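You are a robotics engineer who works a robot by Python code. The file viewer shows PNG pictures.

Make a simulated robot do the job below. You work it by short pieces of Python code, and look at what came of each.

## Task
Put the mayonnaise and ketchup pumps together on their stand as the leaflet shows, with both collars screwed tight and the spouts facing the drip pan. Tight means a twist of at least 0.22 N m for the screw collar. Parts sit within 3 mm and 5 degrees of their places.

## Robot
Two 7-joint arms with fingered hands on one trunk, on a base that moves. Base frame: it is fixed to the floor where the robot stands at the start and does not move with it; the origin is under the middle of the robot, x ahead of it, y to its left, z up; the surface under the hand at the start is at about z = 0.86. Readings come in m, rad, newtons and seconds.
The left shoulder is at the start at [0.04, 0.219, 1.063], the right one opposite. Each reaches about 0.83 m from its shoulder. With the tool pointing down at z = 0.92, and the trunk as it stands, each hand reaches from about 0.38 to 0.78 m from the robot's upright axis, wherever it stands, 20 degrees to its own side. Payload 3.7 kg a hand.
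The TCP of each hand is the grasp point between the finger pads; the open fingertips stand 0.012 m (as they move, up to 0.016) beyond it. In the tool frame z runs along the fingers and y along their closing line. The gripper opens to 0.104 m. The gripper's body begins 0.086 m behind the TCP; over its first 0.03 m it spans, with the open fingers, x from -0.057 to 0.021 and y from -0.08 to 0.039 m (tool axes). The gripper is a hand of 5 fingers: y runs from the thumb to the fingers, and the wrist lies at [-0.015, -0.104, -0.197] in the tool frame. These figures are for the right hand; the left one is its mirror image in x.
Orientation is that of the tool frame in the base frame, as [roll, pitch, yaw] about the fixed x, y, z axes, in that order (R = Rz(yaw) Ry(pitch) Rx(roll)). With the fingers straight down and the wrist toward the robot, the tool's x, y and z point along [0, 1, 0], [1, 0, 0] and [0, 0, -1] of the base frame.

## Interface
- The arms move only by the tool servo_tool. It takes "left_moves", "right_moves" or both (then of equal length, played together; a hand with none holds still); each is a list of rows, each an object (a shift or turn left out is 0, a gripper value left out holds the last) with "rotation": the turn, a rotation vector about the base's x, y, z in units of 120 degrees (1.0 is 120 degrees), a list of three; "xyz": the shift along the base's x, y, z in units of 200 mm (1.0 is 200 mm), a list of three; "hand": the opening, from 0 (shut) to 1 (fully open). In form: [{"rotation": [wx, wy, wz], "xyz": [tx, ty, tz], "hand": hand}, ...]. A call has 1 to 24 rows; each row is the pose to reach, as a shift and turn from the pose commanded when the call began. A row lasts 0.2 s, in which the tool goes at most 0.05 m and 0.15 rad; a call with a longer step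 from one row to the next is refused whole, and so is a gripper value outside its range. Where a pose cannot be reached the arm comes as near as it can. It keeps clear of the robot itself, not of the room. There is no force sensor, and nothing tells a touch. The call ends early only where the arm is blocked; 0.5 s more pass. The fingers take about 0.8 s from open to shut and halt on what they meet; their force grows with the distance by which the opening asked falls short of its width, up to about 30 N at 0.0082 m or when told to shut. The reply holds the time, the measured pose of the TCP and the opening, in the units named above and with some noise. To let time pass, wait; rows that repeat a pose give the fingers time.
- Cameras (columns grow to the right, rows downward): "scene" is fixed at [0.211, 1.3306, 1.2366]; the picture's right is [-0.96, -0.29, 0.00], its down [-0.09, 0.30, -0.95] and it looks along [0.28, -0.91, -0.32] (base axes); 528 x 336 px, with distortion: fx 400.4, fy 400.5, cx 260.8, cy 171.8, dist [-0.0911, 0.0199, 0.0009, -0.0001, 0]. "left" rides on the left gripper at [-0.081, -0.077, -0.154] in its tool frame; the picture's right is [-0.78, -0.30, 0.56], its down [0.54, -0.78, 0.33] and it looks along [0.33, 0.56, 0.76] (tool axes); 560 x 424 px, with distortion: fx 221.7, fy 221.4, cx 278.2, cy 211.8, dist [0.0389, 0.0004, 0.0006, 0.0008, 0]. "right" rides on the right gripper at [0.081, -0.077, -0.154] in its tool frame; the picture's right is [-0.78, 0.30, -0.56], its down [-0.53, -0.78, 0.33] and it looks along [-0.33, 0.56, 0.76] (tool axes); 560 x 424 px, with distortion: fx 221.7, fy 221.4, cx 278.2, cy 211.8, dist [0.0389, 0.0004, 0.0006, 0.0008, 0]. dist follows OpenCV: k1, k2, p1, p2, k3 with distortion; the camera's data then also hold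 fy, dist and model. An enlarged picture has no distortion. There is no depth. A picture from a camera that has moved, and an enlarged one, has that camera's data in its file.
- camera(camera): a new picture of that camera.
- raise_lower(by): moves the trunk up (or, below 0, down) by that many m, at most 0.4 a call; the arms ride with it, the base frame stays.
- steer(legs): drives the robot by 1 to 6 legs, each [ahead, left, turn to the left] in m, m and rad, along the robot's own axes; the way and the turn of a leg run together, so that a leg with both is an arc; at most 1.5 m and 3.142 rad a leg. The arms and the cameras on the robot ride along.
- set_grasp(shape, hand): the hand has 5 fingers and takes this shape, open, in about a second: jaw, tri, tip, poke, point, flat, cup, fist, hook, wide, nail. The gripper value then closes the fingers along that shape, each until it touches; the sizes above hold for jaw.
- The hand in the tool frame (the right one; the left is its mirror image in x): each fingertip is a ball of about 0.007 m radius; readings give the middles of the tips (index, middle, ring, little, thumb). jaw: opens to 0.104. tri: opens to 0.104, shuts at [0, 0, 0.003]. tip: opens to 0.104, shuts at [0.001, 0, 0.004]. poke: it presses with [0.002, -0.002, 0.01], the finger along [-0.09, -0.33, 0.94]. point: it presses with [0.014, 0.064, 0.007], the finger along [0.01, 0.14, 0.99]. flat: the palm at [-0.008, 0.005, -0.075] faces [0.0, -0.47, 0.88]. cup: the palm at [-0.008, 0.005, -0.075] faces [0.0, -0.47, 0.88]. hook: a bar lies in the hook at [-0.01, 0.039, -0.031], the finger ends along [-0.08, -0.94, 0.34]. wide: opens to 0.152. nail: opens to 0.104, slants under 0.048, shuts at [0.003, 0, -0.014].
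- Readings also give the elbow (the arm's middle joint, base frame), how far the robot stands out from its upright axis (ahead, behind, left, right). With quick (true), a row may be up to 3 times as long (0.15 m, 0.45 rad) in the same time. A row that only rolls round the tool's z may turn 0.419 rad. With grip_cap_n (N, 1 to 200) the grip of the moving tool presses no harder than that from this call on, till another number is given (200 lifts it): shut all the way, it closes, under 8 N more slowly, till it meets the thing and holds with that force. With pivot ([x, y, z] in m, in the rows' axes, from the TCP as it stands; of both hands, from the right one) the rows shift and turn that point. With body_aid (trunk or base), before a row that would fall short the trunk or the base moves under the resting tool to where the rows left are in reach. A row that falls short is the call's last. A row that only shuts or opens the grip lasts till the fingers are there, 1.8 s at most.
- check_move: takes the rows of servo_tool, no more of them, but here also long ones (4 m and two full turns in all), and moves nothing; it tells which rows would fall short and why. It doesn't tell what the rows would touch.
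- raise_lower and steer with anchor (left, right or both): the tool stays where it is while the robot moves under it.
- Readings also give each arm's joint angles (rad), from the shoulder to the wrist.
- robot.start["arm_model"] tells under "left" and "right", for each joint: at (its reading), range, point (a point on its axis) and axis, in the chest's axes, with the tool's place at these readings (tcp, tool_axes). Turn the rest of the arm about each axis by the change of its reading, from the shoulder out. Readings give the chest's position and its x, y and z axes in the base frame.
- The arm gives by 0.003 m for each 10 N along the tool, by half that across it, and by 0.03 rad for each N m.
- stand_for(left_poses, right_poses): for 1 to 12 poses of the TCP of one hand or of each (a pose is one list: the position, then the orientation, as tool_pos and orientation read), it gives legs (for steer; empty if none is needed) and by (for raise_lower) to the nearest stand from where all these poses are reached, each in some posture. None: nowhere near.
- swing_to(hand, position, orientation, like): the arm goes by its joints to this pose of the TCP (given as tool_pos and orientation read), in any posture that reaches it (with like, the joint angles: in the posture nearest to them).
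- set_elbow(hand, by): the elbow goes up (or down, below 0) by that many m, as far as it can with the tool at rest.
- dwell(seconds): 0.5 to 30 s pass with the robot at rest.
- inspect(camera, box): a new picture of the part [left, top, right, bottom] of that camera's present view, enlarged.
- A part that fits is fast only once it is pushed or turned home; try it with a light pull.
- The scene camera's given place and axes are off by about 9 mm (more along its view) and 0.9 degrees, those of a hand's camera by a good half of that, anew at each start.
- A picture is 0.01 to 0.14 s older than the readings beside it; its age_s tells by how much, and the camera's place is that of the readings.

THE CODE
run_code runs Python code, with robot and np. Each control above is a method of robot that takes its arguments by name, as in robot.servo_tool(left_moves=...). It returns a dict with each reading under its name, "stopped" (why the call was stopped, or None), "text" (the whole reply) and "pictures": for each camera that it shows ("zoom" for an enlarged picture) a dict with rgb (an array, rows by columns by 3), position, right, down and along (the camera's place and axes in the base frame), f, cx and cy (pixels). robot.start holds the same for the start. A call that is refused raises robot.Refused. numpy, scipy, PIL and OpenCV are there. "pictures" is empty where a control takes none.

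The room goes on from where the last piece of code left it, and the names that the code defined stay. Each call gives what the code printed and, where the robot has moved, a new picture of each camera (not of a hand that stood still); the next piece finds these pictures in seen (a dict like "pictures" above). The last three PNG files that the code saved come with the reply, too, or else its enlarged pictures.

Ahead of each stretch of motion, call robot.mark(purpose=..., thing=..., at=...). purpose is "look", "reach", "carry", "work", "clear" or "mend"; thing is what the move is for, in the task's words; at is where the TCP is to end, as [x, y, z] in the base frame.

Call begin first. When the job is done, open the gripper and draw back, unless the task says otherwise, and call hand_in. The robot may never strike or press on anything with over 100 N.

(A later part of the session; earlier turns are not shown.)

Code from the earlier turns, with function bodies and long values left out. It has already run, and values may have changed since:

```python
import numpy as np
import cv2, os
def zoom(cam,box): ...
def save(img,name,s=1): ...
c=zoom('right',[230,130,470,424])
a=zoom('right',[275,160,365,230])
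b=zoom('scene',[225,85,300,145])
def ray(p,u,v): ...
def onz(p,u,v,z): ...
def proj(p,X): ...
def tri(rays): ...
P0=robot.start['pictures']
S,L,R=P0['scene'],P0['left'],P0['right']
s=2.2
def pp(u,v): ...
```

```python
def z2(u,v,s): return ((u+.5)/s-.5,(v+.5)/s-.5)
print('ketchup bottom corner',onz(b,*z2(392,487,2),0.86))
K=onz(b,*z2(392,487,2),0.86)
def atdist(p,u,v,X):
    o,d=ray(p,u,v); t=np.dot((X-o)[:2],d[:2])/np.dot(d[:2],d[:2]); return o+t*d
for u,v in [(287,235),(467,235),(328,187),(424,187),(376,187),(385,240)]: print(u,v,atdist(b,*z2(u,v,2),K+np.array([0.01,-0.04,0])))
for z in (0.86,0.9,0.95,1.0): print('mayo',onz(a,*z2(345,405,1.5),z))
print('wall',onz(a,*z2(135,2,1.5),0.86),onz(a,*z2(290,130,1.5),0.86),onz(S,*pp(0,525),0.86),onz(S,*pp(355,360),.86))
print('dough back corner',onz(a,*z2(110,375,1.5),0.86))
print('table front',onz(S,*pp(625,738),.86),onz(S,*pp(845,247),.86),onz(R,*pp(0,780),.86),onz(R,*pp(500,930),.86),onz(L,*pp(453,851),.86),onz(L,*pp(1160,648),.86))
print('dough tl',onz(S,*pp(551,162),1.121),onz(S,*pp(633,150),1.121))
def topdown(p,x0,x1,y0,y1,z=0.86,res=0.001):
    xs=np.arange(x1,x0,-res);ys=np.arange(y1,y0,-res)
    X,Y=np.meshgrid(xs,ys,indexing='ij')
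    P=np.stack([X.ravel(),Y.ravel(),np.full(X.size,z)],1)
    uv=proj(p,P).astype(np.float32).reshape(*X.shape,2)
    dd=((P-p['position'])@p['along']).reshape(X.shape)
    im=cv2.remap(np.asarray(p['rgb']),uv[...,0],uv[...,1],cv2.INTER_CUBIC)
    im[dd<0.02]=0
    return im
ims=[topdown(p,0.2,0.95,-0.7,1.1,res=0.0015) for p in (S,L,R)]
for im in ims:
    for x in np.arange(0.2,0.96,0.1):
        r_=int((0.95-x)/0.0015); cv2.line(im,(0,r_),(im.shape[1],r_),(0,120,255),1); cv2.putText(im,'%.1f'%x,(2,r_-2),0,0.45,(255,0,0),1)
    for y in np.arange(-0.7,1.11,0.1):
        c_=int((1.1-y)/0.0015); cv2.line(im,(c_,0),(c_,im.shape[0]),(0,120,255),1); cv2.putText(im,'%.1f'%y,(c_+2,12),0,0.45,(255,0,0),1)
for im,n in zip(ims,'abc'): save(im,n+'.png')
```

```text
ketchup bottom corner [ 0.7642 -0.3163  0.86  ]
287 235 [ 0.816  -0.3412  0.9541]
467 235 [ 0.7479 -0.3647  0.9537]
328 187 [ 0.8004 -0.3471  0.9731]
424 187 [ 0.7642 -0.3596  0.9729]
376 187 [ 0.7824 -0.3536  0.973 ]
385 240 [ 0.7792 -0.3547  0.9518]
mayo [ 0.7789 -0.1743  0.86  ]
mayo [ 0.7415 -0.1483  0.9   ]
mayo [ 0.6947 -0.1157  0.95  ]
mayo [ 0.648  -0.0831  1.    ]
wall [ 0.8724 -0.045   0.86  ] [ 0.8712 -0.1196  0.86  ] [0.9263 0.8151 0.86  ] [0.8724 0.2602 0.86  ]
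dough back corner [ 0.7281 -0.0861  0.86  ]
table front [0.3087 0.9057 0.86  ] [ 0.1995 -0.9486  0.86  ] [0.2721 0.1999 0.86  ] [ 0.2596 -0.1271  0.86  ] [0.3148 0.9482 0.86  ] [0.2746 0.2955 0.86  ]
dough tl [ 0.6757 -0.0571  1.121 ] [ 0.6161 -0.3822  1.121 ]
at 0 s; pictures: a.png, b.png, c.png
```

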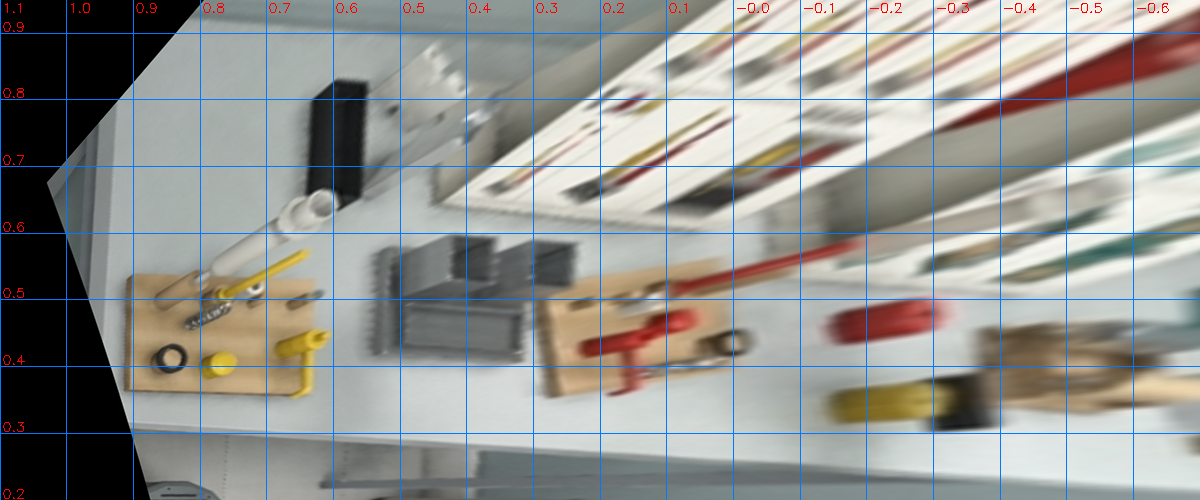

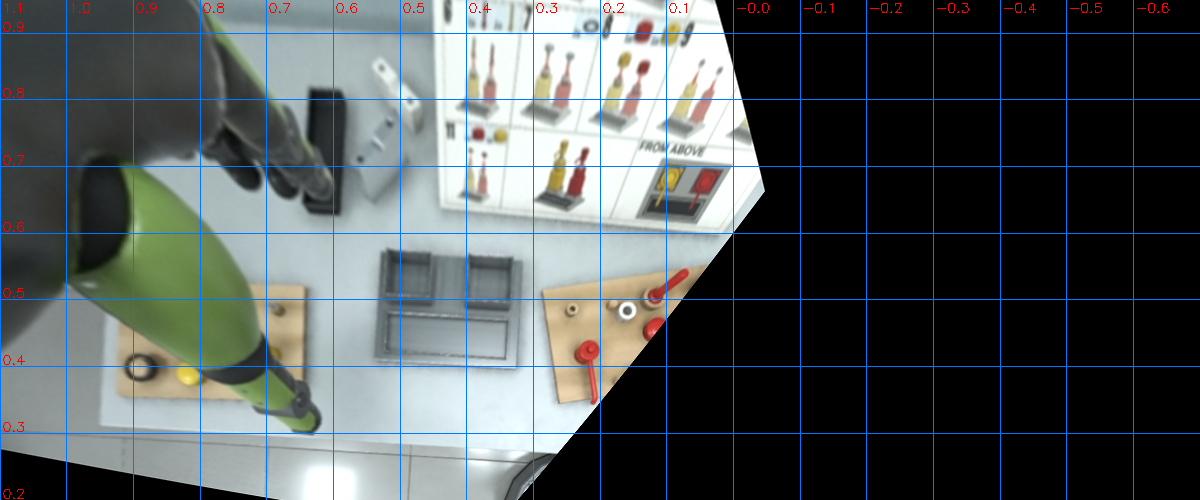

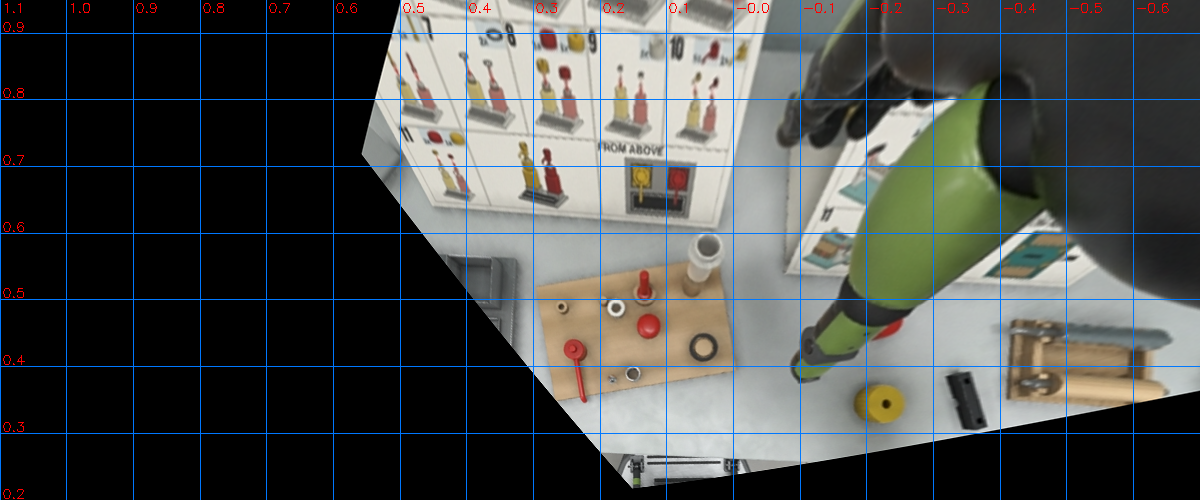

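```python
lib = r'''
import numpy as np, cv2, pickle
from PIL import Image
from scipy.spatial.transform import Rotation as Rot, Slerp
from scipy.optimize import least_squares
AM=robot.start['arm_model']
def rv(v): return Rot.from_rotvec(v).as_matrix()
def eul(o): return Rot.from_euler('xyz',o).as_matrix()
def toeul(Rm): return Rot.from_matrix(Rm).as_euler('xyz')
def rotv(Rm): return Rot.from_matrix(Rm).as_rotvec()
def _rod(a,t):
    K=np.array([[0,-a[2],a[1]],[a[2],0,-a[0]],[-a[1],a[0],0]])
    return np.eye(3)+np.sin(t)*K+(1-np.cos(t))*K@K
_A={h:dict(at=np.array(m['at']),pt=np.array(m['point']),ax=np.array(m['axis'])/np.linalg.norm(m['axis'],axis=1)[:,None],tcp=np.array(m['tcp']),
   R=Rot.from_matrix(np.array(m['tool_axes']).T).as_matrix(),lo=np.array(m['range'])[:,0],hi=np.array(m['range'])[:,1]) for h,m in AM.items()}
def fk(h,q,chest=None):
    m=_A[h];Rm=np.eye(3);t=np.zeros(3);pts=[];axs=[]
    for i in range(7):
        pts.append(Rm@m['pt'][i]+t);axs.append(Rm@m['ax'][i])
        Ri=_rod(m['ax'][i],q[i]-m['at'][i]);ti=m['pt'][i]-Ri@m['pt'][i]
        t=Rm@ti+t;Rm=Rm@Ri
    p=Rm@m['tcp']+t;Rt=Rm@m['R'];pts=np.array(pts);axs=np.array(axs)
    if chest is not None:
        cp,cR=chest;p=cR@p+cp;Rt=cR@Rt;pts=pts@cR.T+cp;axs=axs@cR.T
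    return p,Rt,pts,axs
def ik(h,p,Rt,q0,chest,it=60,mid=0.0):
    m=_A[h];q=np.array(q0,float)
    for k in range(it):
        pc,Rc,pts,axs=fk(h,q,chest)
        e=np.r_[p-pc,0.3*rotv(Rt@Rc.T)]
        if np.linalg.norm(e)<1e-4 and (mid==0 or k>it//2): break
        J=np.vstack([np.cross(axs,pc-pts).T,0.3*axs.T])
        act=np.ones(7)
        for rep in range(3):
            Ja=J*act
            Ji=Ja.T@np.linalg.inv(Ja@Ja.T+2e-4*np.eye(6))
            dq=Ji@e
            if mid and k<it*0.7:
                u=(q-(m['lo']+m['hi'])/2)/((m['hi']-m['lo'])/2)
                dq+=act*((np.eye(7)-Ji@Ja)@(-mid*u**5))
            bad=((q+dq>m['hi']-0.03)&(dq>0))|((q+dq<m['lo']+0.03)&(dq<0))
            if not (bad&(act>0)).any(): break
            act[bad]=0
        n=np.abs(dq).max()
        if n>0.3: dq*=0.3/n
        q=np.clip(q+dq,m['lo']+0.03,m['hi']-0.03)
    pc,Rc,pts,axs=fk(h,q,chest)
    return q,np.linalg.norm(np.r_[p-pc,0.3*rotv(Rt@Rc.T)]),pts
def chest_at(x,y,hd=0,z=1.0628): return (np.array([x,y,z]),rv([0,0,hd]))
def margin(h,q): m=_A[h];return np.minimum(q-m['lo'],m['hi']-q).min()
def down(yaw_deg,tilt_deg=0,side_deg=0):
    # tool y points along the heading yaw_deg; z down; tilt>0 brings the wrist over the TCP
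    a=np.radians(yaw_deg);y=np.array([np.cos(a),np.sin(a),0]);z=np.array([0,0,-1.]);x=np.cross(y,z)
    return np.stack([x,y,z],1)@rv([np.radians(tilt_deg),0,0])@rv([0,np.radians(side_deg),0])
'''
open('lib1.py','w').write(lib); exec(lib)
st=robot.start
ch=(np.array(st['chest position']),np.array(st['chest axes']).T)
for h in ('left','right'):
    p,Rt,pts,axs=fk(h,st[h+'_joint angles'],ch); print(p,toeul(Rt)); print(pts)
print(down(0), down(0,20)@np.array([-0.015,-0.104,-0.197]))
a=zoom('left',[240,135,330,225]); save(a['rgb'],'a.png',2)
b=zoom('scene',[98,165,192,228]); save(b['rgb'],'b.png',2)
c=zoom('left',[298,160,445,280]); save(c['rgb'],'c.png',2)
```

```text
[0.3632 0.4722 1.1778] [ 3.1405 -0.0007  1.5714]
[[0.0407 0.1506 1.0634]
 [0.0407 0.2191 1.0634]
 [0.0284 0.3043 1.104 ]
 [0.0167 0.5004 1.2094]
 [0.092  0.5083 1.268 ]
 [0.2586 0.487  1.375 ]
 [0.2917 0.487  1.3311]]
[0.4238 0.0426 1.1695] [-3.1406  0.0001  1.57  ]
[[ 0.0407 -0.1507  1.0634]
 [ 0.0407 -0.2192  1.0634]
 [ 0.1157 -0.2323  1.1203]
 [ 0.2903 -0.2436  1.2587]
 [ 0.3104 -0.1599  1.301 ]
 [ 0.3196  0.0277  1.3668]
 [ 0.3526  0.0277  1.3228]]
[[ 0.  1.  0.]
 [ 1.  0.  0.]
 [ 0.  0. -1.]] [-0.0304 -0.015   0.2207]
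at 0 s; pictures: a.png, b.png, c.png
```

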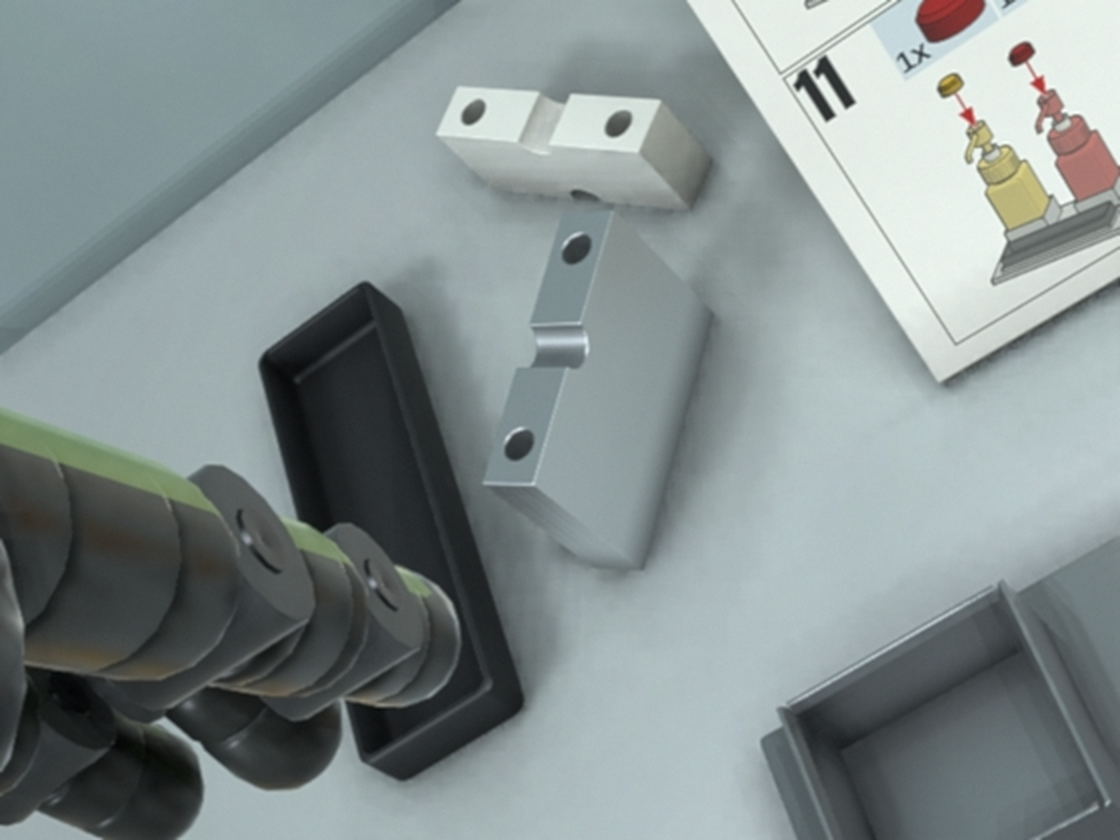

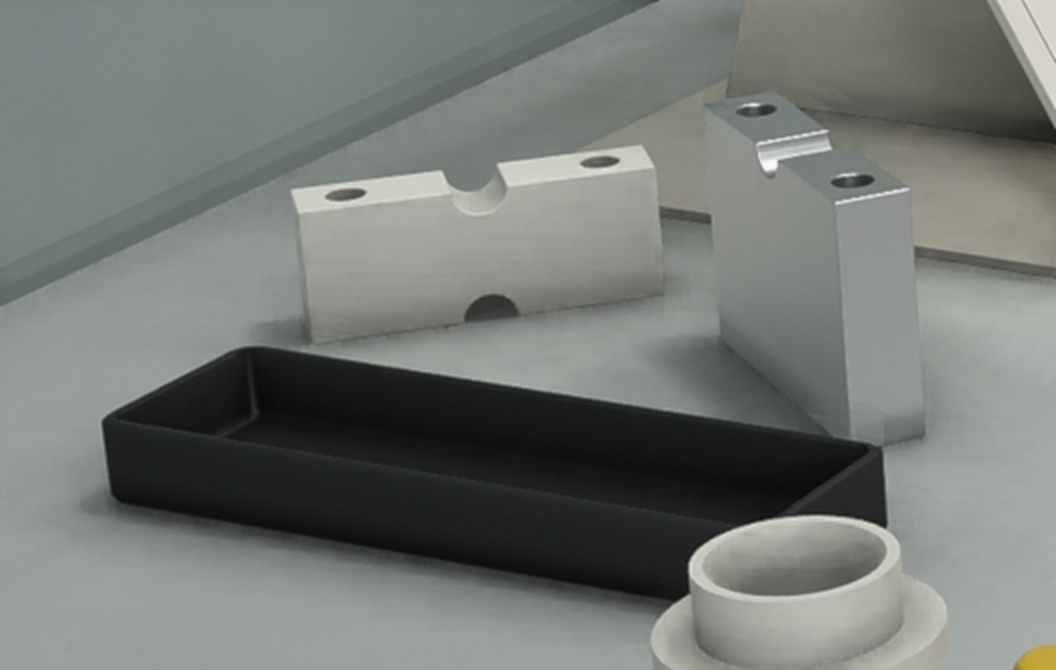

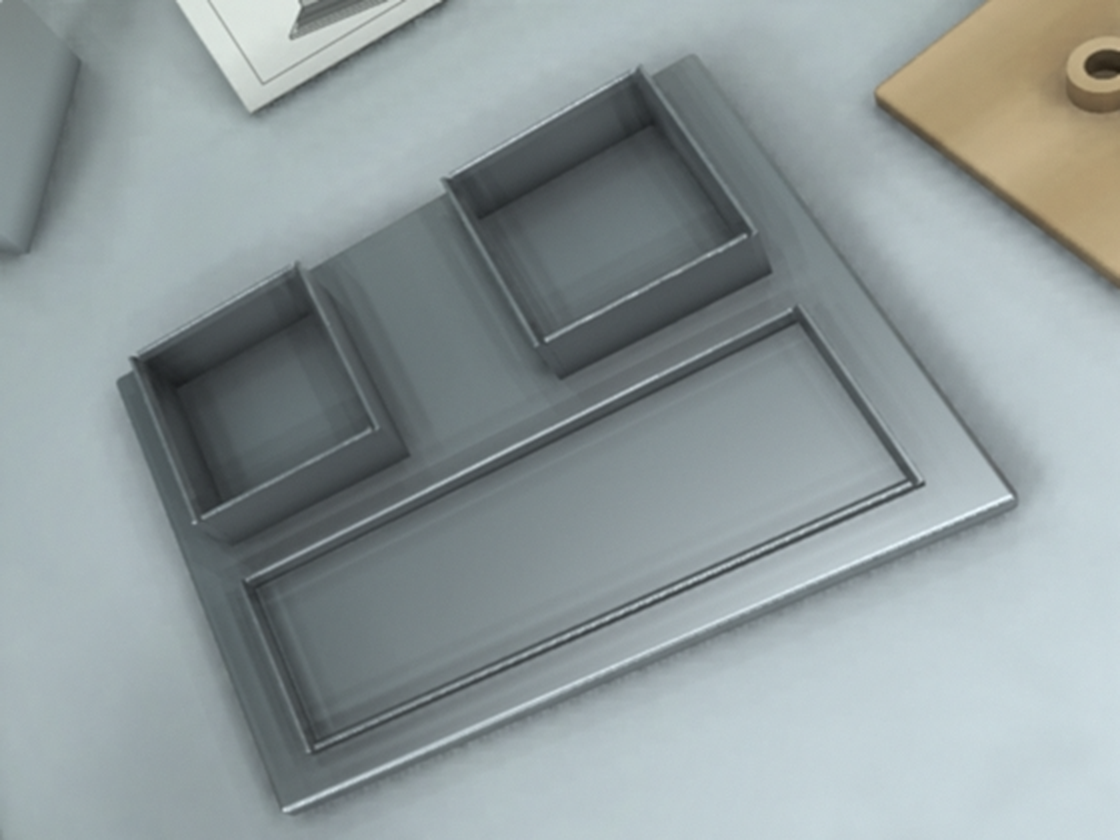

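```python
for i in range(4):
    r=robot.camera(camera='left'); p=r['pictures']['left']; print(p['position'],p['along'],p['right'],p['age_s'], [k for k in r.keys()])
aL,bS,cL=a,b,c
d=zoom('scene',[208,160,308,222]); save(d['rgb'],'a.png',2)
e=zoom('right',[0,70,150,220]); save(e['rgb'],'b.png',2)
print(d['position'],cL['position'],aL['position'])
r=robot.check_move(left_moves=[{'xyz':[0,0,0]}]); print(r)
```

```text
[0.2855 0.3931 1.3301] [ 0.5553  0.3342 -0.7616] [-0.295 -0.777 -0.556] 0.097 ['stopped', 'text', 'taken', 'pictures']
[0.2855 0.3931 1.3301] [ 0.5553  0.3342 -0.7616] [-0.295 -0.777 -0.556] 0.097 ['stopped', 'text', 'taken', 'pictures']
[0.2855 0.3931 1.3301] [ 0.5553  0.3342 -0.7616] [-0.295 -0.777 -0.556] 0.097 ['stopped', 'text', 'taken', 'pictures']
[0.2855 0.3931 1.3301] [ 0.5553  0.3342 -0.7616] [-0.295 -0.777 -0.556] 0.097 ['stopped', 'text', 'taken', 'pictures']
[0.211  1.3306 1.2366] [0.2855 0.3931 1.3301] [0.2855 0.3931 1.3301]
{'stopped': None, 'text': 'every row is in reach\nleft fingertips at the last pose, as now bent (base frame): [[0.42, 0.468, 1.174], [0.421, 0.485, 1.173], [0.422, 0.502, 1.177], [0.419, 0.517, 1.196], [0.303, 0.474, 1.175]]', 'every row is in reach': '', 'left fingertips at the last pose, as now bent (base frame)': [[0.42, 0.468, 1.174], [0.421, 0.485, 1.173], [0.422, 0.502, 1.177], [0.419, 0.517, 1.196], [0.303, 0.474, 1.175]], 'pictures': {}}
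at 0 s; pictures: scene, a.png, b.png
```

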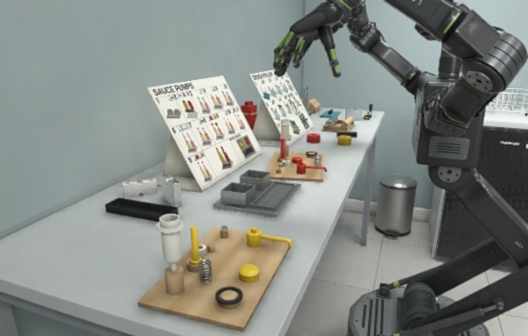

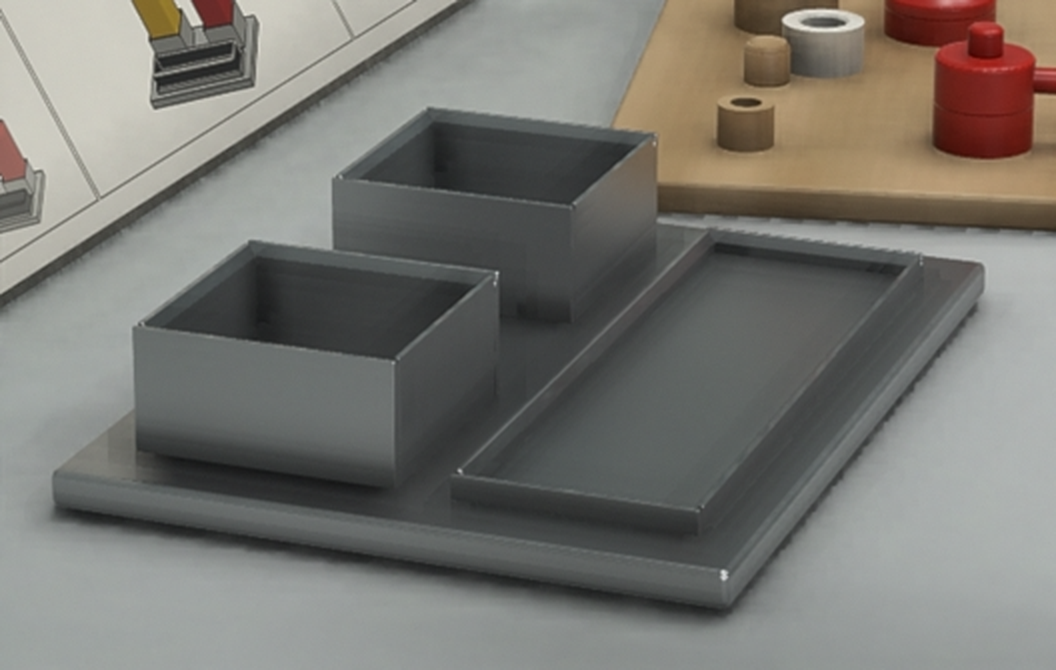

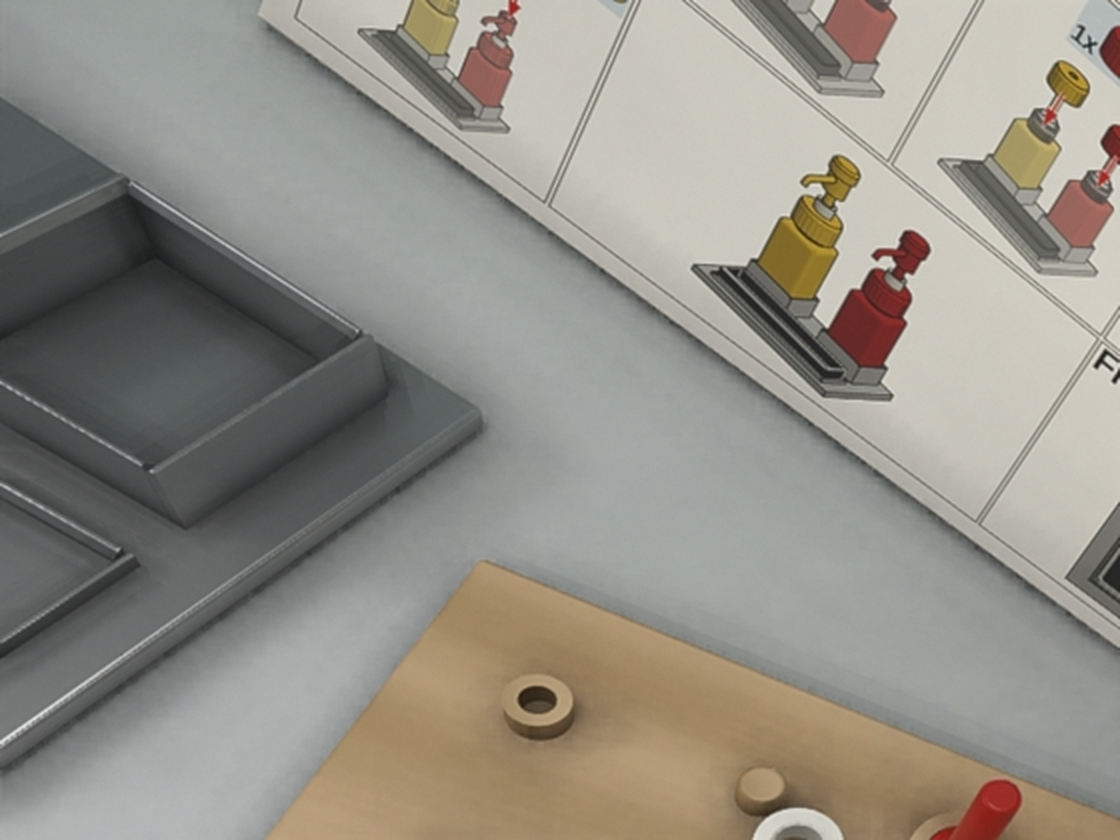

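```python
lib2 = r'''
V={}      # views
OBS=[]    # (view, point, u, v, sigma_px)
OFF={c:np.zeros(6) for c in ('scene','left','right')}
SHOT={}
PTS={}
def addview(name,p,cam,s=1):
    Rc=Rot.from_matrix(np.stack([p['right'],p['down'],p['along']],1)).as_matrix()
    key=cam+str(np.round(np.r_[p['position'],p['along'],p['right']],4).tolist())
    V[name]=dict(cam=cam,pos=np.array(p['position'],float),R=Rc,f=p['f']*s,fy=p.get('fy',p['f'])*s,cx=(p['cx']+.5)*s-.5,cy=(p['cy']+.5)*s-.5,dist=p.get('dist'),rgb=np.asarray(p['rgb']),s=s,shot=key)
    return V[name]
def campose(v,off=None,shot=None):
    o=OFF[v['cam']] if off is None else off
    sh=SHOT.get(v['shot'],np.zeros(6)) if shot is None else shot
    o=o+sh
    return v['pos']+v['R']@o[:3], v['R']@rv(o[3:])
def vproj(v,X,pose=None):
    if isinstance(v,str): v=V[v]
    c,Rc=pose if pose is not None else campose(v)
    Y=(np.atleast_2d(X)-c)@Rc
    x=Y[:,0]/Y[:,2];y=Y[:,1]/Y[:,2]
    if v['dist'] is not None:
        k1,k2,p1,p2,k3=v['dist'];r2=x*x+y*y;g=1+k1*r2+k2*r2*r2+k3*r2**3
        x,y=x*g+2*p1*x*y+p2*(r2+2*x*x),y*g+p1*(r2+2*y*y)+2*p2*x*y
    return np.stack([v['cx']+v['f']*x,v['cy']+v['fy']*y],1)
def vray(v,u,w):
    if isinstance(v,str): v=V[v]
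    c,Rc=campose(v)
    if v['dist'] is not None:
        K=np.array([[v['f'],0,v['cx']],[0,v['fy'],v['cy']],[0,0,1.]])
        xy=cv2.undistortPoints(np.array([[[u,w]]],float),K,np.array(v['dist'],float))[0,0]
    else: xy=[(u-v['cx'])/v['f'],(w-v['cy'])/v['fy']]
    d=Rc@np.array([xy[0],xy[1],1.]);return c,d/np.linalg.norm(d)
def vz(v,u,w,z):
    o,d=vray(v,u,w);return o+d*(z-o[2])/d[2]
def vtri(*obs): return tri([vray(*o) for o in obs])
def vimg(name):
    v=V[name];im=Image.fromarray(v['rgb'].astype(np.uint8))
    if v['s']!=1: im=im.resize((int(im.width*v['s']),int(im.height*v['s'])),Image.LANCZOS)
    return np.array(im)
def obs(view,sig=1.5,**pts):
    for k,(u,w) in pts.items():
        OBS[:]=[o for o in OBS if not (o[0]==view and o[1]==k)]
        OBS.append((view,k,float(u),float(w),sig))
def shot(name,cam,box=None,s=2,show=True):
    p=robot.camera(camera=cam)['pictures'][cam] if box is None else robot.inspect(camera=cam,box=[int(round(x)) for x in box])['pictures']['zoom']
    addview(name,p,cam,s)
    if show: Image.fromarray(vimg(name)).save(name+'.png')
    return V[name]
def look(name,cam,X,half=0.05,s=2,show=True):
    p=robot.camera(camera=cam)['pictures'][cam]; v=addview('_tmp',p,cam,1)
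    c,Rc=campose(v); X=np.array(X,float)
    W,H=(528,336) if cam=='scene' else (560,424)
    P=np.array([X+Rc[:,0]*half*a+Rc[:,1]*half*H/W*b for a in(-1,1) for b in(-1,1)])
    uv=vproj(v,P);lo=uv.min(0);hi=uv.max(0);m=(lo+hi)/2
    w=max((hi-lo)[0],(hi-lo)[1]*W/H,W/6.0)/2;h=w*H/W
    box=[max(0,m[0]-w),max(0,m[1]-h),min(W,m[0]+w),min(H,m[1]+h)]
    return shot(name,cam,box,s,show)
SAMEZ=[]  # lists of point names at one height
def ba(verbose=True,sp=0.0004,sr=0.001):
    from scipy.sparse import lil_matrix
    cnt={}
    for o in OBS: cnt.setdefault(o[1],set()).add(V[o[0]]['shot'])
    names=[k for k in cnt if len(cnt[k])>1]
    O=[o for o in OBS if o[1] in names]
    shots=sorted({V[o[0]]['shot'] for o in O if V[o[0]]['cam']!='scene'})
    for n in names:
        PTS[n]=vtri(*[(o[0],o[2],o[3]) for o in O if o[1]==n])[0]
    cams=['scene','left','right'];ni={n:i for i,n in enumerate(names)};si={s:i for i,s in enumerate(shots)}
    x0=np.r_[np.concatenate([OFF[c] for c in cams]),np.concatenate([SHOT.get(s,np.zeros(6)) for s in shots]),np.concatenate([PTS[n] for n in names])]
    pri=np.r_[[0.006,0.006,0.012],[0.009]*3,[0.003,0.003,0.005],[0.005]*3,[0.003,0.003,0.005],[0.005]*3,np.tile([sp]*3+[sr]*3,len(shots))]
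    k0=len(pri);byv={}
    for o in O: byv.setdefault(o[0],[]).append(o)
    byv={k:(np.array([ni[o[1]] for o in l]),np.array([o[2:4] for o in l]),np.array([o[4] for o in l]),l) for k,l in byv.items()}
    SZ=[[ni[n] for n in g if n in ni] for g in SAMEZ];SZ=[g for g in SZ if len(g)>1]
    def res(x):
        P=x[k0:].reshape(-1,3);r=[x[:k0]/pri]
        for k,(idx,uv,sg,l) in byv.items():
            v=V[k];c=cams.index(v['cam']);sh=x[18+6*si[v['shot']]:24+6*si[v['shot']]] if v['shot'] in si else np.zeros(6)
            r.append(((vproj(v,P[idx],campose(v,x[6*c:6*c+6],sh))-uv)/sg[:,None]).ravel())
        for g in SZ: r.append((P[g,2]-P[g,2].mean())/0.0003)
        return np.concatenate(r)
    sol=least_squares(res,x0,x_scale=np.r_[pri,np.full(len(x0)-k0,0.002)],loss='soft_l1',f_scale=2.0,max_nfev=40)
    x=sol.x
    for i,c in enumerate(cams): OFF[c]=x[6*i:6*i+6].copy()
    for s in shots: SHOT[s]=x[18+6*si[s]:24+6*si[s]].copy()
    for n in names: PTS[n]=x[k0+3*ni[n]:k0+3*ni[n]+3].copy()
    if verbose:
        J=sol.jac;C=np.linalg.inv(J.T@J);sd=np.sqrt(np.diag(C))
        for i,c in enumerate(cams): print(c,np.round(OFF[c]*1000,1),'+-',np.round(sd[6*i:6*i+6]*1000,1))
        allr=[]
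        for k,(idx,uv,sg,l) in byv.items():
            e=vproj(V[k],np.array([PTS[o[1]] for o in l]))-uv;allr+=list(np.linalg.norm(e,axis=1))
            for o,ee in zip(l,e):
                if np.linalg.norm(ee)>3*o[4]: print('  outlier',k,o[1],np.round(ee,1))
        print('rms px',np.sqrt(np.mean(np.square(allr))),'n',len(allr),'shot noise',np.round(np.sqrt(np.mean([SHOT[s]**2 for s in shots],0))*1000,2))
'''
open('lib2.py','w').write(lib2); exec(lib2)
addview('aL',aL,'left',2);addview('bS',bS,'scene',2);addview('cL',cL,'left',2);addview('dS',d,'scene',2);addview('eR',e,'right',2)
obs('dS',mBL=(133,326),mBR=(248,240),mFR=(499,272),mFL=(396,362),kBL=(332,179),kBR=(428,107),kFR=(657,133),kFL=(571,207),fBL=(452,476),fFL=(701,513),fFR=(922,254),fBR=(711,229),sFL=(724,573),sFR=(984,265),sBL=(53,474),rhole=(746,102))
obs('cL',mBL=(129,357),mBR=(298,262),mFR=(380,429),mFL=(193,524),kBL=(441,179),kBR=(641,65),kFR=(757,233),kFL=(536,346),fBL=(243,578),fFL=(309,753),fFR=(925,486),fBR=(798,305),sFL=(286,809),sFR=(1014,498),sBL=(117,381),sBR=(694,54),rhole=(1103,63),rb1=(876,94),lf11=(263,83))
obs('eR',kBL=(125,175),kBR=(368,335),kFR=(152,474),fBR=(138,560),sBR=(481,414),rhole=(537,700),rb1=(483,561),lf11=(298,20))
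obs('aL',h1=(473,111),h2=(618,123),h3=(576,247),h4=(518,443),b1=(485,484),b2=(536,485),lf11=(956,343))
obs('bS',h1=(345,194),h2=(599,162),h3=(756,110),h4=(852,180),b1=(835,200),b2=(910,189))
obs('aL',3,pFL=(259,361),pFR=(367,281),pNR=(494,690));obs('bS',3,pFL=(103,418),pFR=(245,346),pNR=(881,447))
SAMEZ[:]=[['mBL','mBR','mFR','mFL','kBL','kBR','kFR','kFL'],['fBL','fFL','fFR','fBR'],['sFL','sFR','sBL','sBR'],['h1','h2'],['h3','h4','b1','b2']]
ba()
for k,v in PTS.items(): print(k,v)
shot('lfS','scene',[190,110,270,190]);shot('lfL','left',[380,10,555,130]);shot('lfR','right',[130,80,300,215])
```

```text
scene [ 8.2  3.6  1.1  9.6 -1.4  0.3] +- [4.6 4.5 8.9 2.  3.7 2.4]
left [-2.3 -2.4  1.  -2.3 -0.4 -2.5] +- [2.7 2.6 3.1 3.7 3.4 3.4]
right [-0.5  1.2  0.6 -8.6 -1.1  6.2] +- [2.7 2.6 3.4 4.8 4.5 4.2]
rms px 1.3766987261514674 n 62 shot noise [0.03 0.03 0.01 0.2  0.03 0.16]
mBL [0.5542 0.5111 0.9023]
mBR [0.5505 0.4487 0.9022]
mFR [0.487  0.4522 0.9021]
mFL [0.4906 0.5153 0.9024]
kBL [0.5475 0.3996 0.9022]
kBR [0.5434 0.3374 0.9024]
kFR [0.4804 0.3408 0.9022]
kFL [0.4845 0.4032 0.9022]
fBL [0.4779 0.5153 0.8773]
fFL [0.42   0.52   0.8774]
fFR [0.4093 0.344  0.8774]
fBR [0.4667 0.3401 0.8773]
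sFL [0.4105 0.5356 0.8712]
sFR [0.3975 0.3292 0.8712]
sBL [0.5678 0.5273 0.8713]
rhole [0.4809 0.2503 0.8833]
sBR [0.5548 0.3193 0.8712]
rb1 [0.514 0.29  0.869]
lf11 [0.6375 0.4316 0.8741]
h1 [0.8074 0.5194 0.8961]
h2 [0.762  0.4803 0.896 ]
h3 [0.7044 0.5014 0.9218]
h4 [0.6581 0.5397 0.9219]
b1 [0.6543 0.5535 0.9218]
b2 [0.6431 0.5402 0.9215]
pFL [0.794  0.6281 0.8826]
pFR [0.7924 0.5809 0.8818]
pNR [0.6256 0.5907 0.8813]
at 0 s; pictures: lfS.png, lfL.png, lfR.png
```

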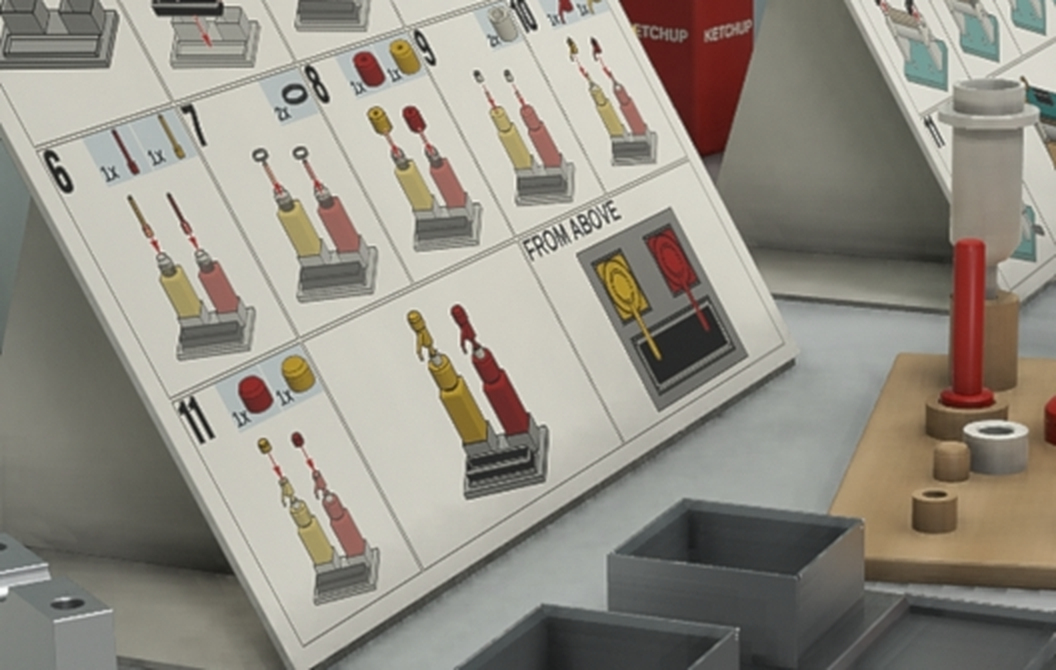

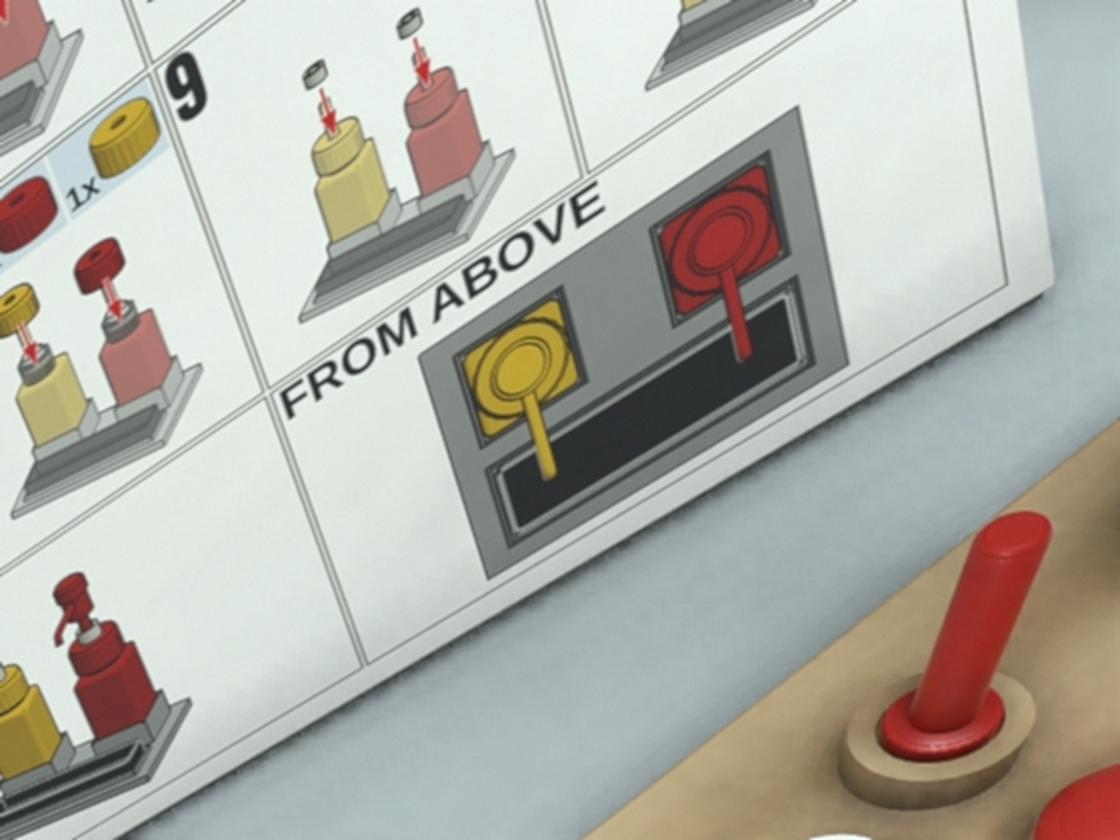

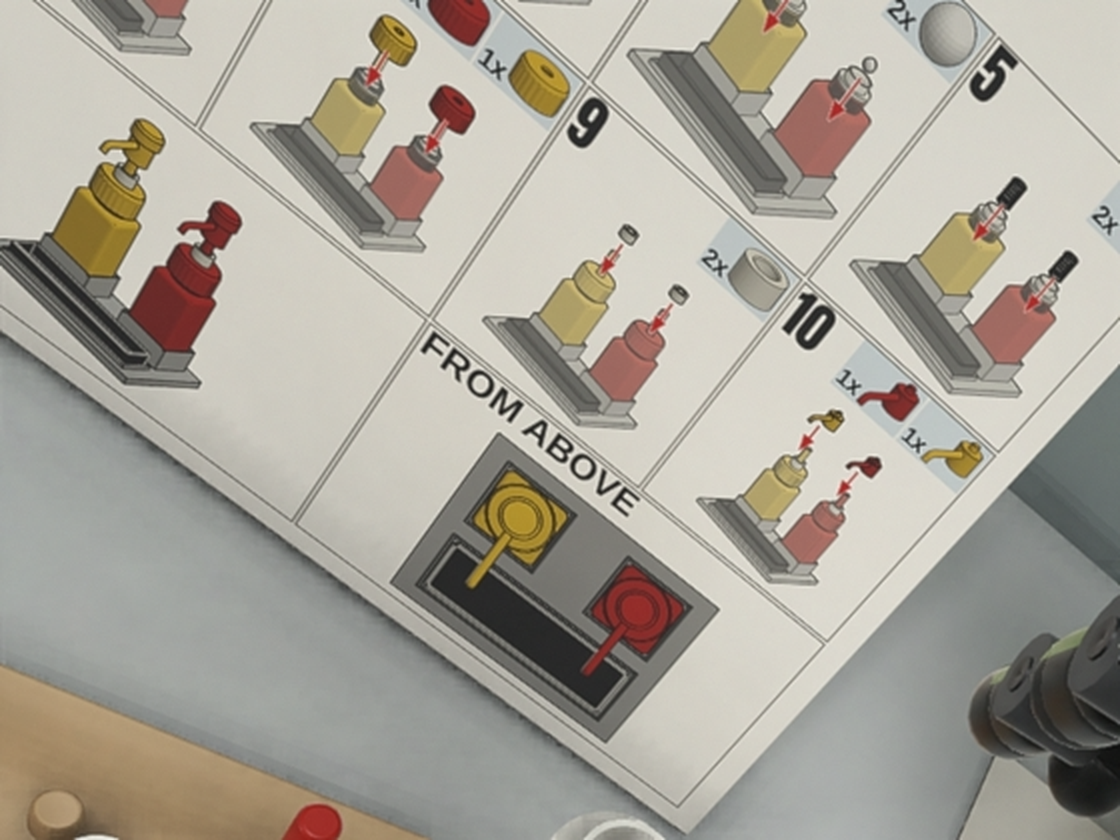

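```python
obs('lfS',faTL=(578,254),faTR=(669,208),faBR=(748,356),faBL=(660,411),lf12=(784,345),lf11=(305,645),rhole=(934,494),rrod=(969,243),rb1=(828,556))
obs('lfL',faTL=(418,357),faTR=(799,106),faBR=(848,363),faBL=(489,579),lf12=(1007,285),rrod=(1012,535))
obs('lfR',faTL=(499,433),faTR=(719,609),faBR=(607,742),faBL=(390,582),lf12=(678,806),rrod=(320,821))
OBS[:]=[o for o in OBS if not(o[0]=='lfS' and o[1]=='rb1')]
ba()
for k in ['mBL','kFR','faTL','lf12','lf11','rrod','rhole']: print(k,PTS[k])
shot('rbS','scene',[255,115,345,185]);shot('rbR','right',[25,180,240,315]);shot('rbL','left',[410,70,560,240])
```

```text
scene [ 8.5  3.3  0.1  9.1 -2.2 -0.3] +- [4.6 4.4 8.8 1.9 3.6 2.4]
left [-2.8 -3.1  0.7 -2.7  0.6 -3.7] +- [2.6 2.6 3.1 3.3 2.8 3.2]
right [-0.9  1.7  1.2 -7.7  0.6  7.3] +- [2.7 2.6 3.2 4.  3.5 3.3]
rms px 1.29004404742274 n 82 shot noise [0.03 0.04 0.01 0.19 0.02 0.2 ]
mBL [0.555  0.5109 0.902 ]
kFR [0.4812 0.3402 0.9019]
faTL [0.6499 0.1533 0.9351]
lf12 [0.6039 0.0322 0.872 ]
lf11 [0.6386 0.4312 0.8734]
rrod [0.5001 0.1309 0.9448]
rhole [0.4816 0.2496 0.883 ]
at 0 s; pictures: rbS.png, rbR.png, rbL.png
```

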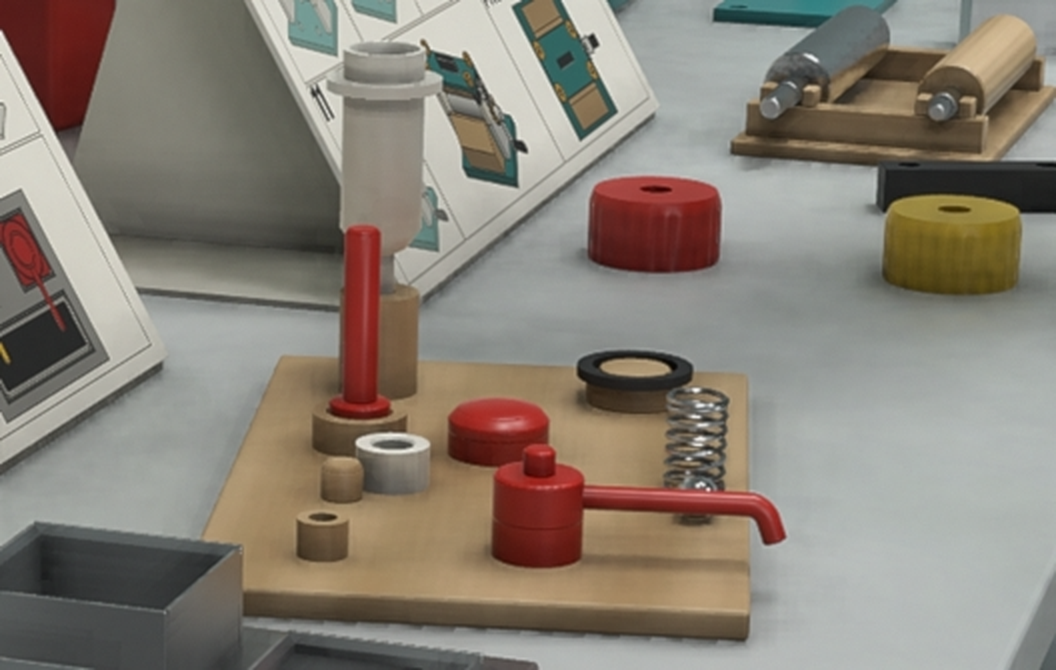

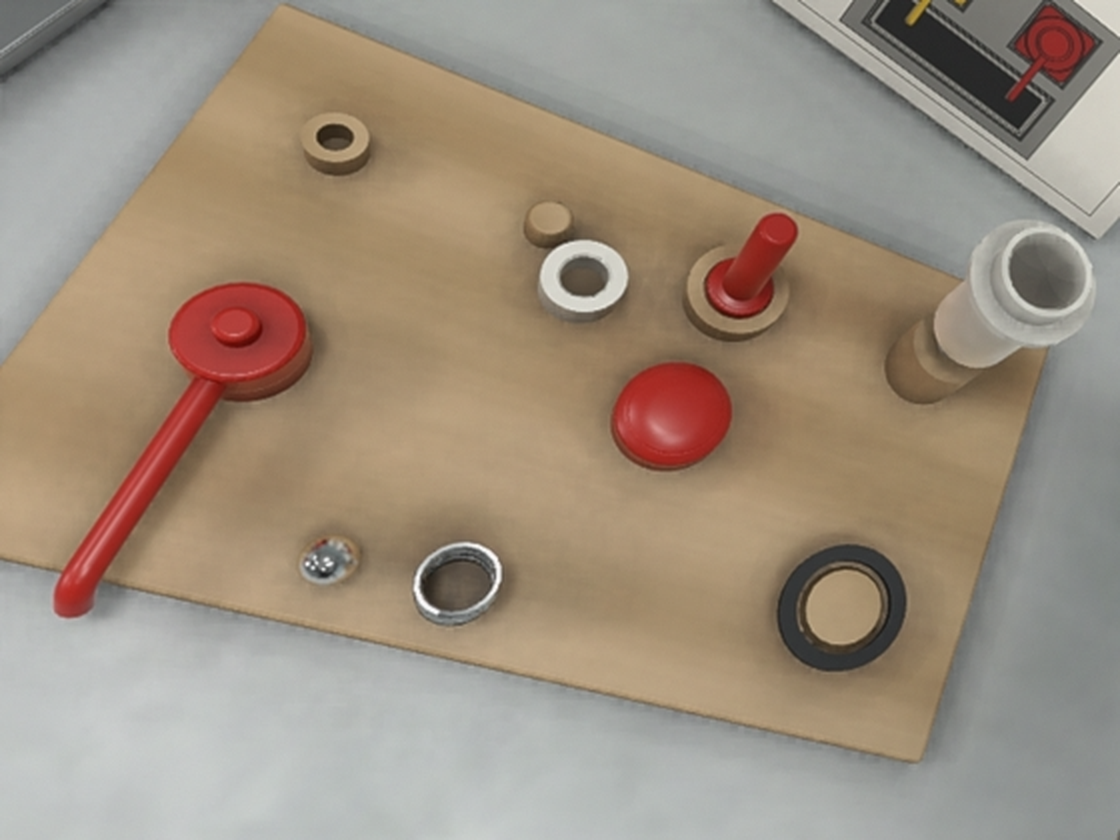

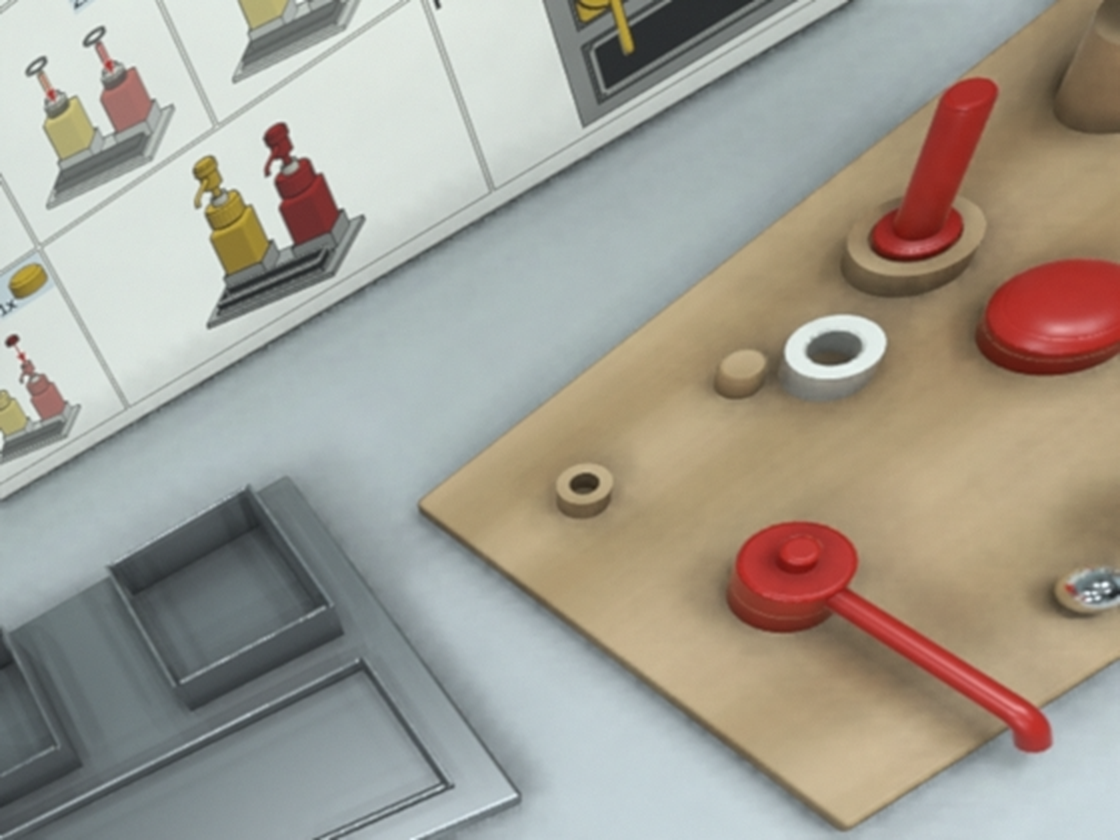

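```python
obs('rbS',rhole=(323,517),rrod=(363,230),rpeg=(539,450),rsp=(393,445),rwp=(342,462),rcyl=(385,48),rgas=(636,367),rspr=(698,396),rb2=(748,612),rb3=(748,374),rb4=(281,355))
obs('rbR',rhole=(335,136),rrod=(778,229),rpeg=(235,324),rsp=(584,275),rwp=(550,219),rcyl=(1047,270),rgas=(843,607),rspr=(457,586),rb3=(921,761),rb1=(285,4))
obs('rbL',rhole=(584,484),rrod=(970,94),rpeg=(800,549),rsp=(835,347),rwp=(742,366),rb2=(845,826),rb1=(418,504))
obs('rbS',3,rball=(701,494));obs('rbR',3,rball=(329,560));obs('rbL',3,rball=(1092,591))
ba()
for k in ['rhole','rrod','rpeg','rsp','rwp','rcyl','rgas','rspr','rball','rb1','rb2','rb3']: print(k,PTS[k])
def mmpx(v,X):
    c,Rc=campose(V[v]);return ((np.array(X)-c)@Rc)[2]/V[v]['f']*1000
def vh(v,u,w,X):
    o,d=vray(v,u,w); t=np.dot((np.array(X)-o)[:2],d[:2])/np.dot(d[:2],d[:2]); return o+t*d
for k,w in dict(rrod=(346,381),rsp=(356,431),rpeg=(493,584),rcyl=(344,425),rgas=(577,694),rspr=(666,730)).items(): print(k,(w[1]-w[0])*mmpx('rbS',PTS[k]))
print('flange',(442-328)*mmpx('rbS',PTS['rcyl']), 'cyl body',(423-341)*mmpx('rbS',PTS['rcyl']))
shot('ybS1','scene',[145,205,233,300]);shot('ybS2','scene',[205,218,298,312])
```

```text
scene [ 9.   3.5  0.5  9.2 -2.8 -0.2] +- [4.6 4.4 8.6 1.8 3.5 2.3]
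left [-2.7 -2.9  0.9 -2.1  0.9 -4. ] +- [2.6 2.5 3.  3.  2.6 3.1]
right [-0.8  1.5  1.1 -8.4  0.9  7.2] +- [2.7 2.5 3.2 3.5 3.2 3.2]
rms px 1.3362163992633174 n 112 shot noise [0.03 0.04 0.01 0.19 0.04 0.2 ]
rhole [0.4817 0.2493 0.8828]
rrod [0.5001 0.1306 0.9446]
rpeg [0.4189 0.2291 0.9038]
rsp [0.4787 0.1711 0.8842]
rwp [0.4907 0.1901 0.8821]
rcyl [0.5106 0.0613 0.9927]
rgas [0.4214 0.048  0.8826]
rspr [0.3827 0.1472 0.9017]
rball [0.3777 0.179  0.8783]
rb1 [0.5152 0.289  0.8686]
rb2 [0.3486 0.2637 0.8699]
rb3 [ 0.3897 -0.0021  0.8695]
rrod 11.585030235714672
rsp 24.34605981548784
rpeg 27.735164813061566
rcyl 27.897917109587755
rgas 40.936921135295755
rspr 20.59693855710397
flange 39.26373519127166 cyl body 28.24233583933575
at 0 s; pictures: ybS1.png, ybS2.png
```

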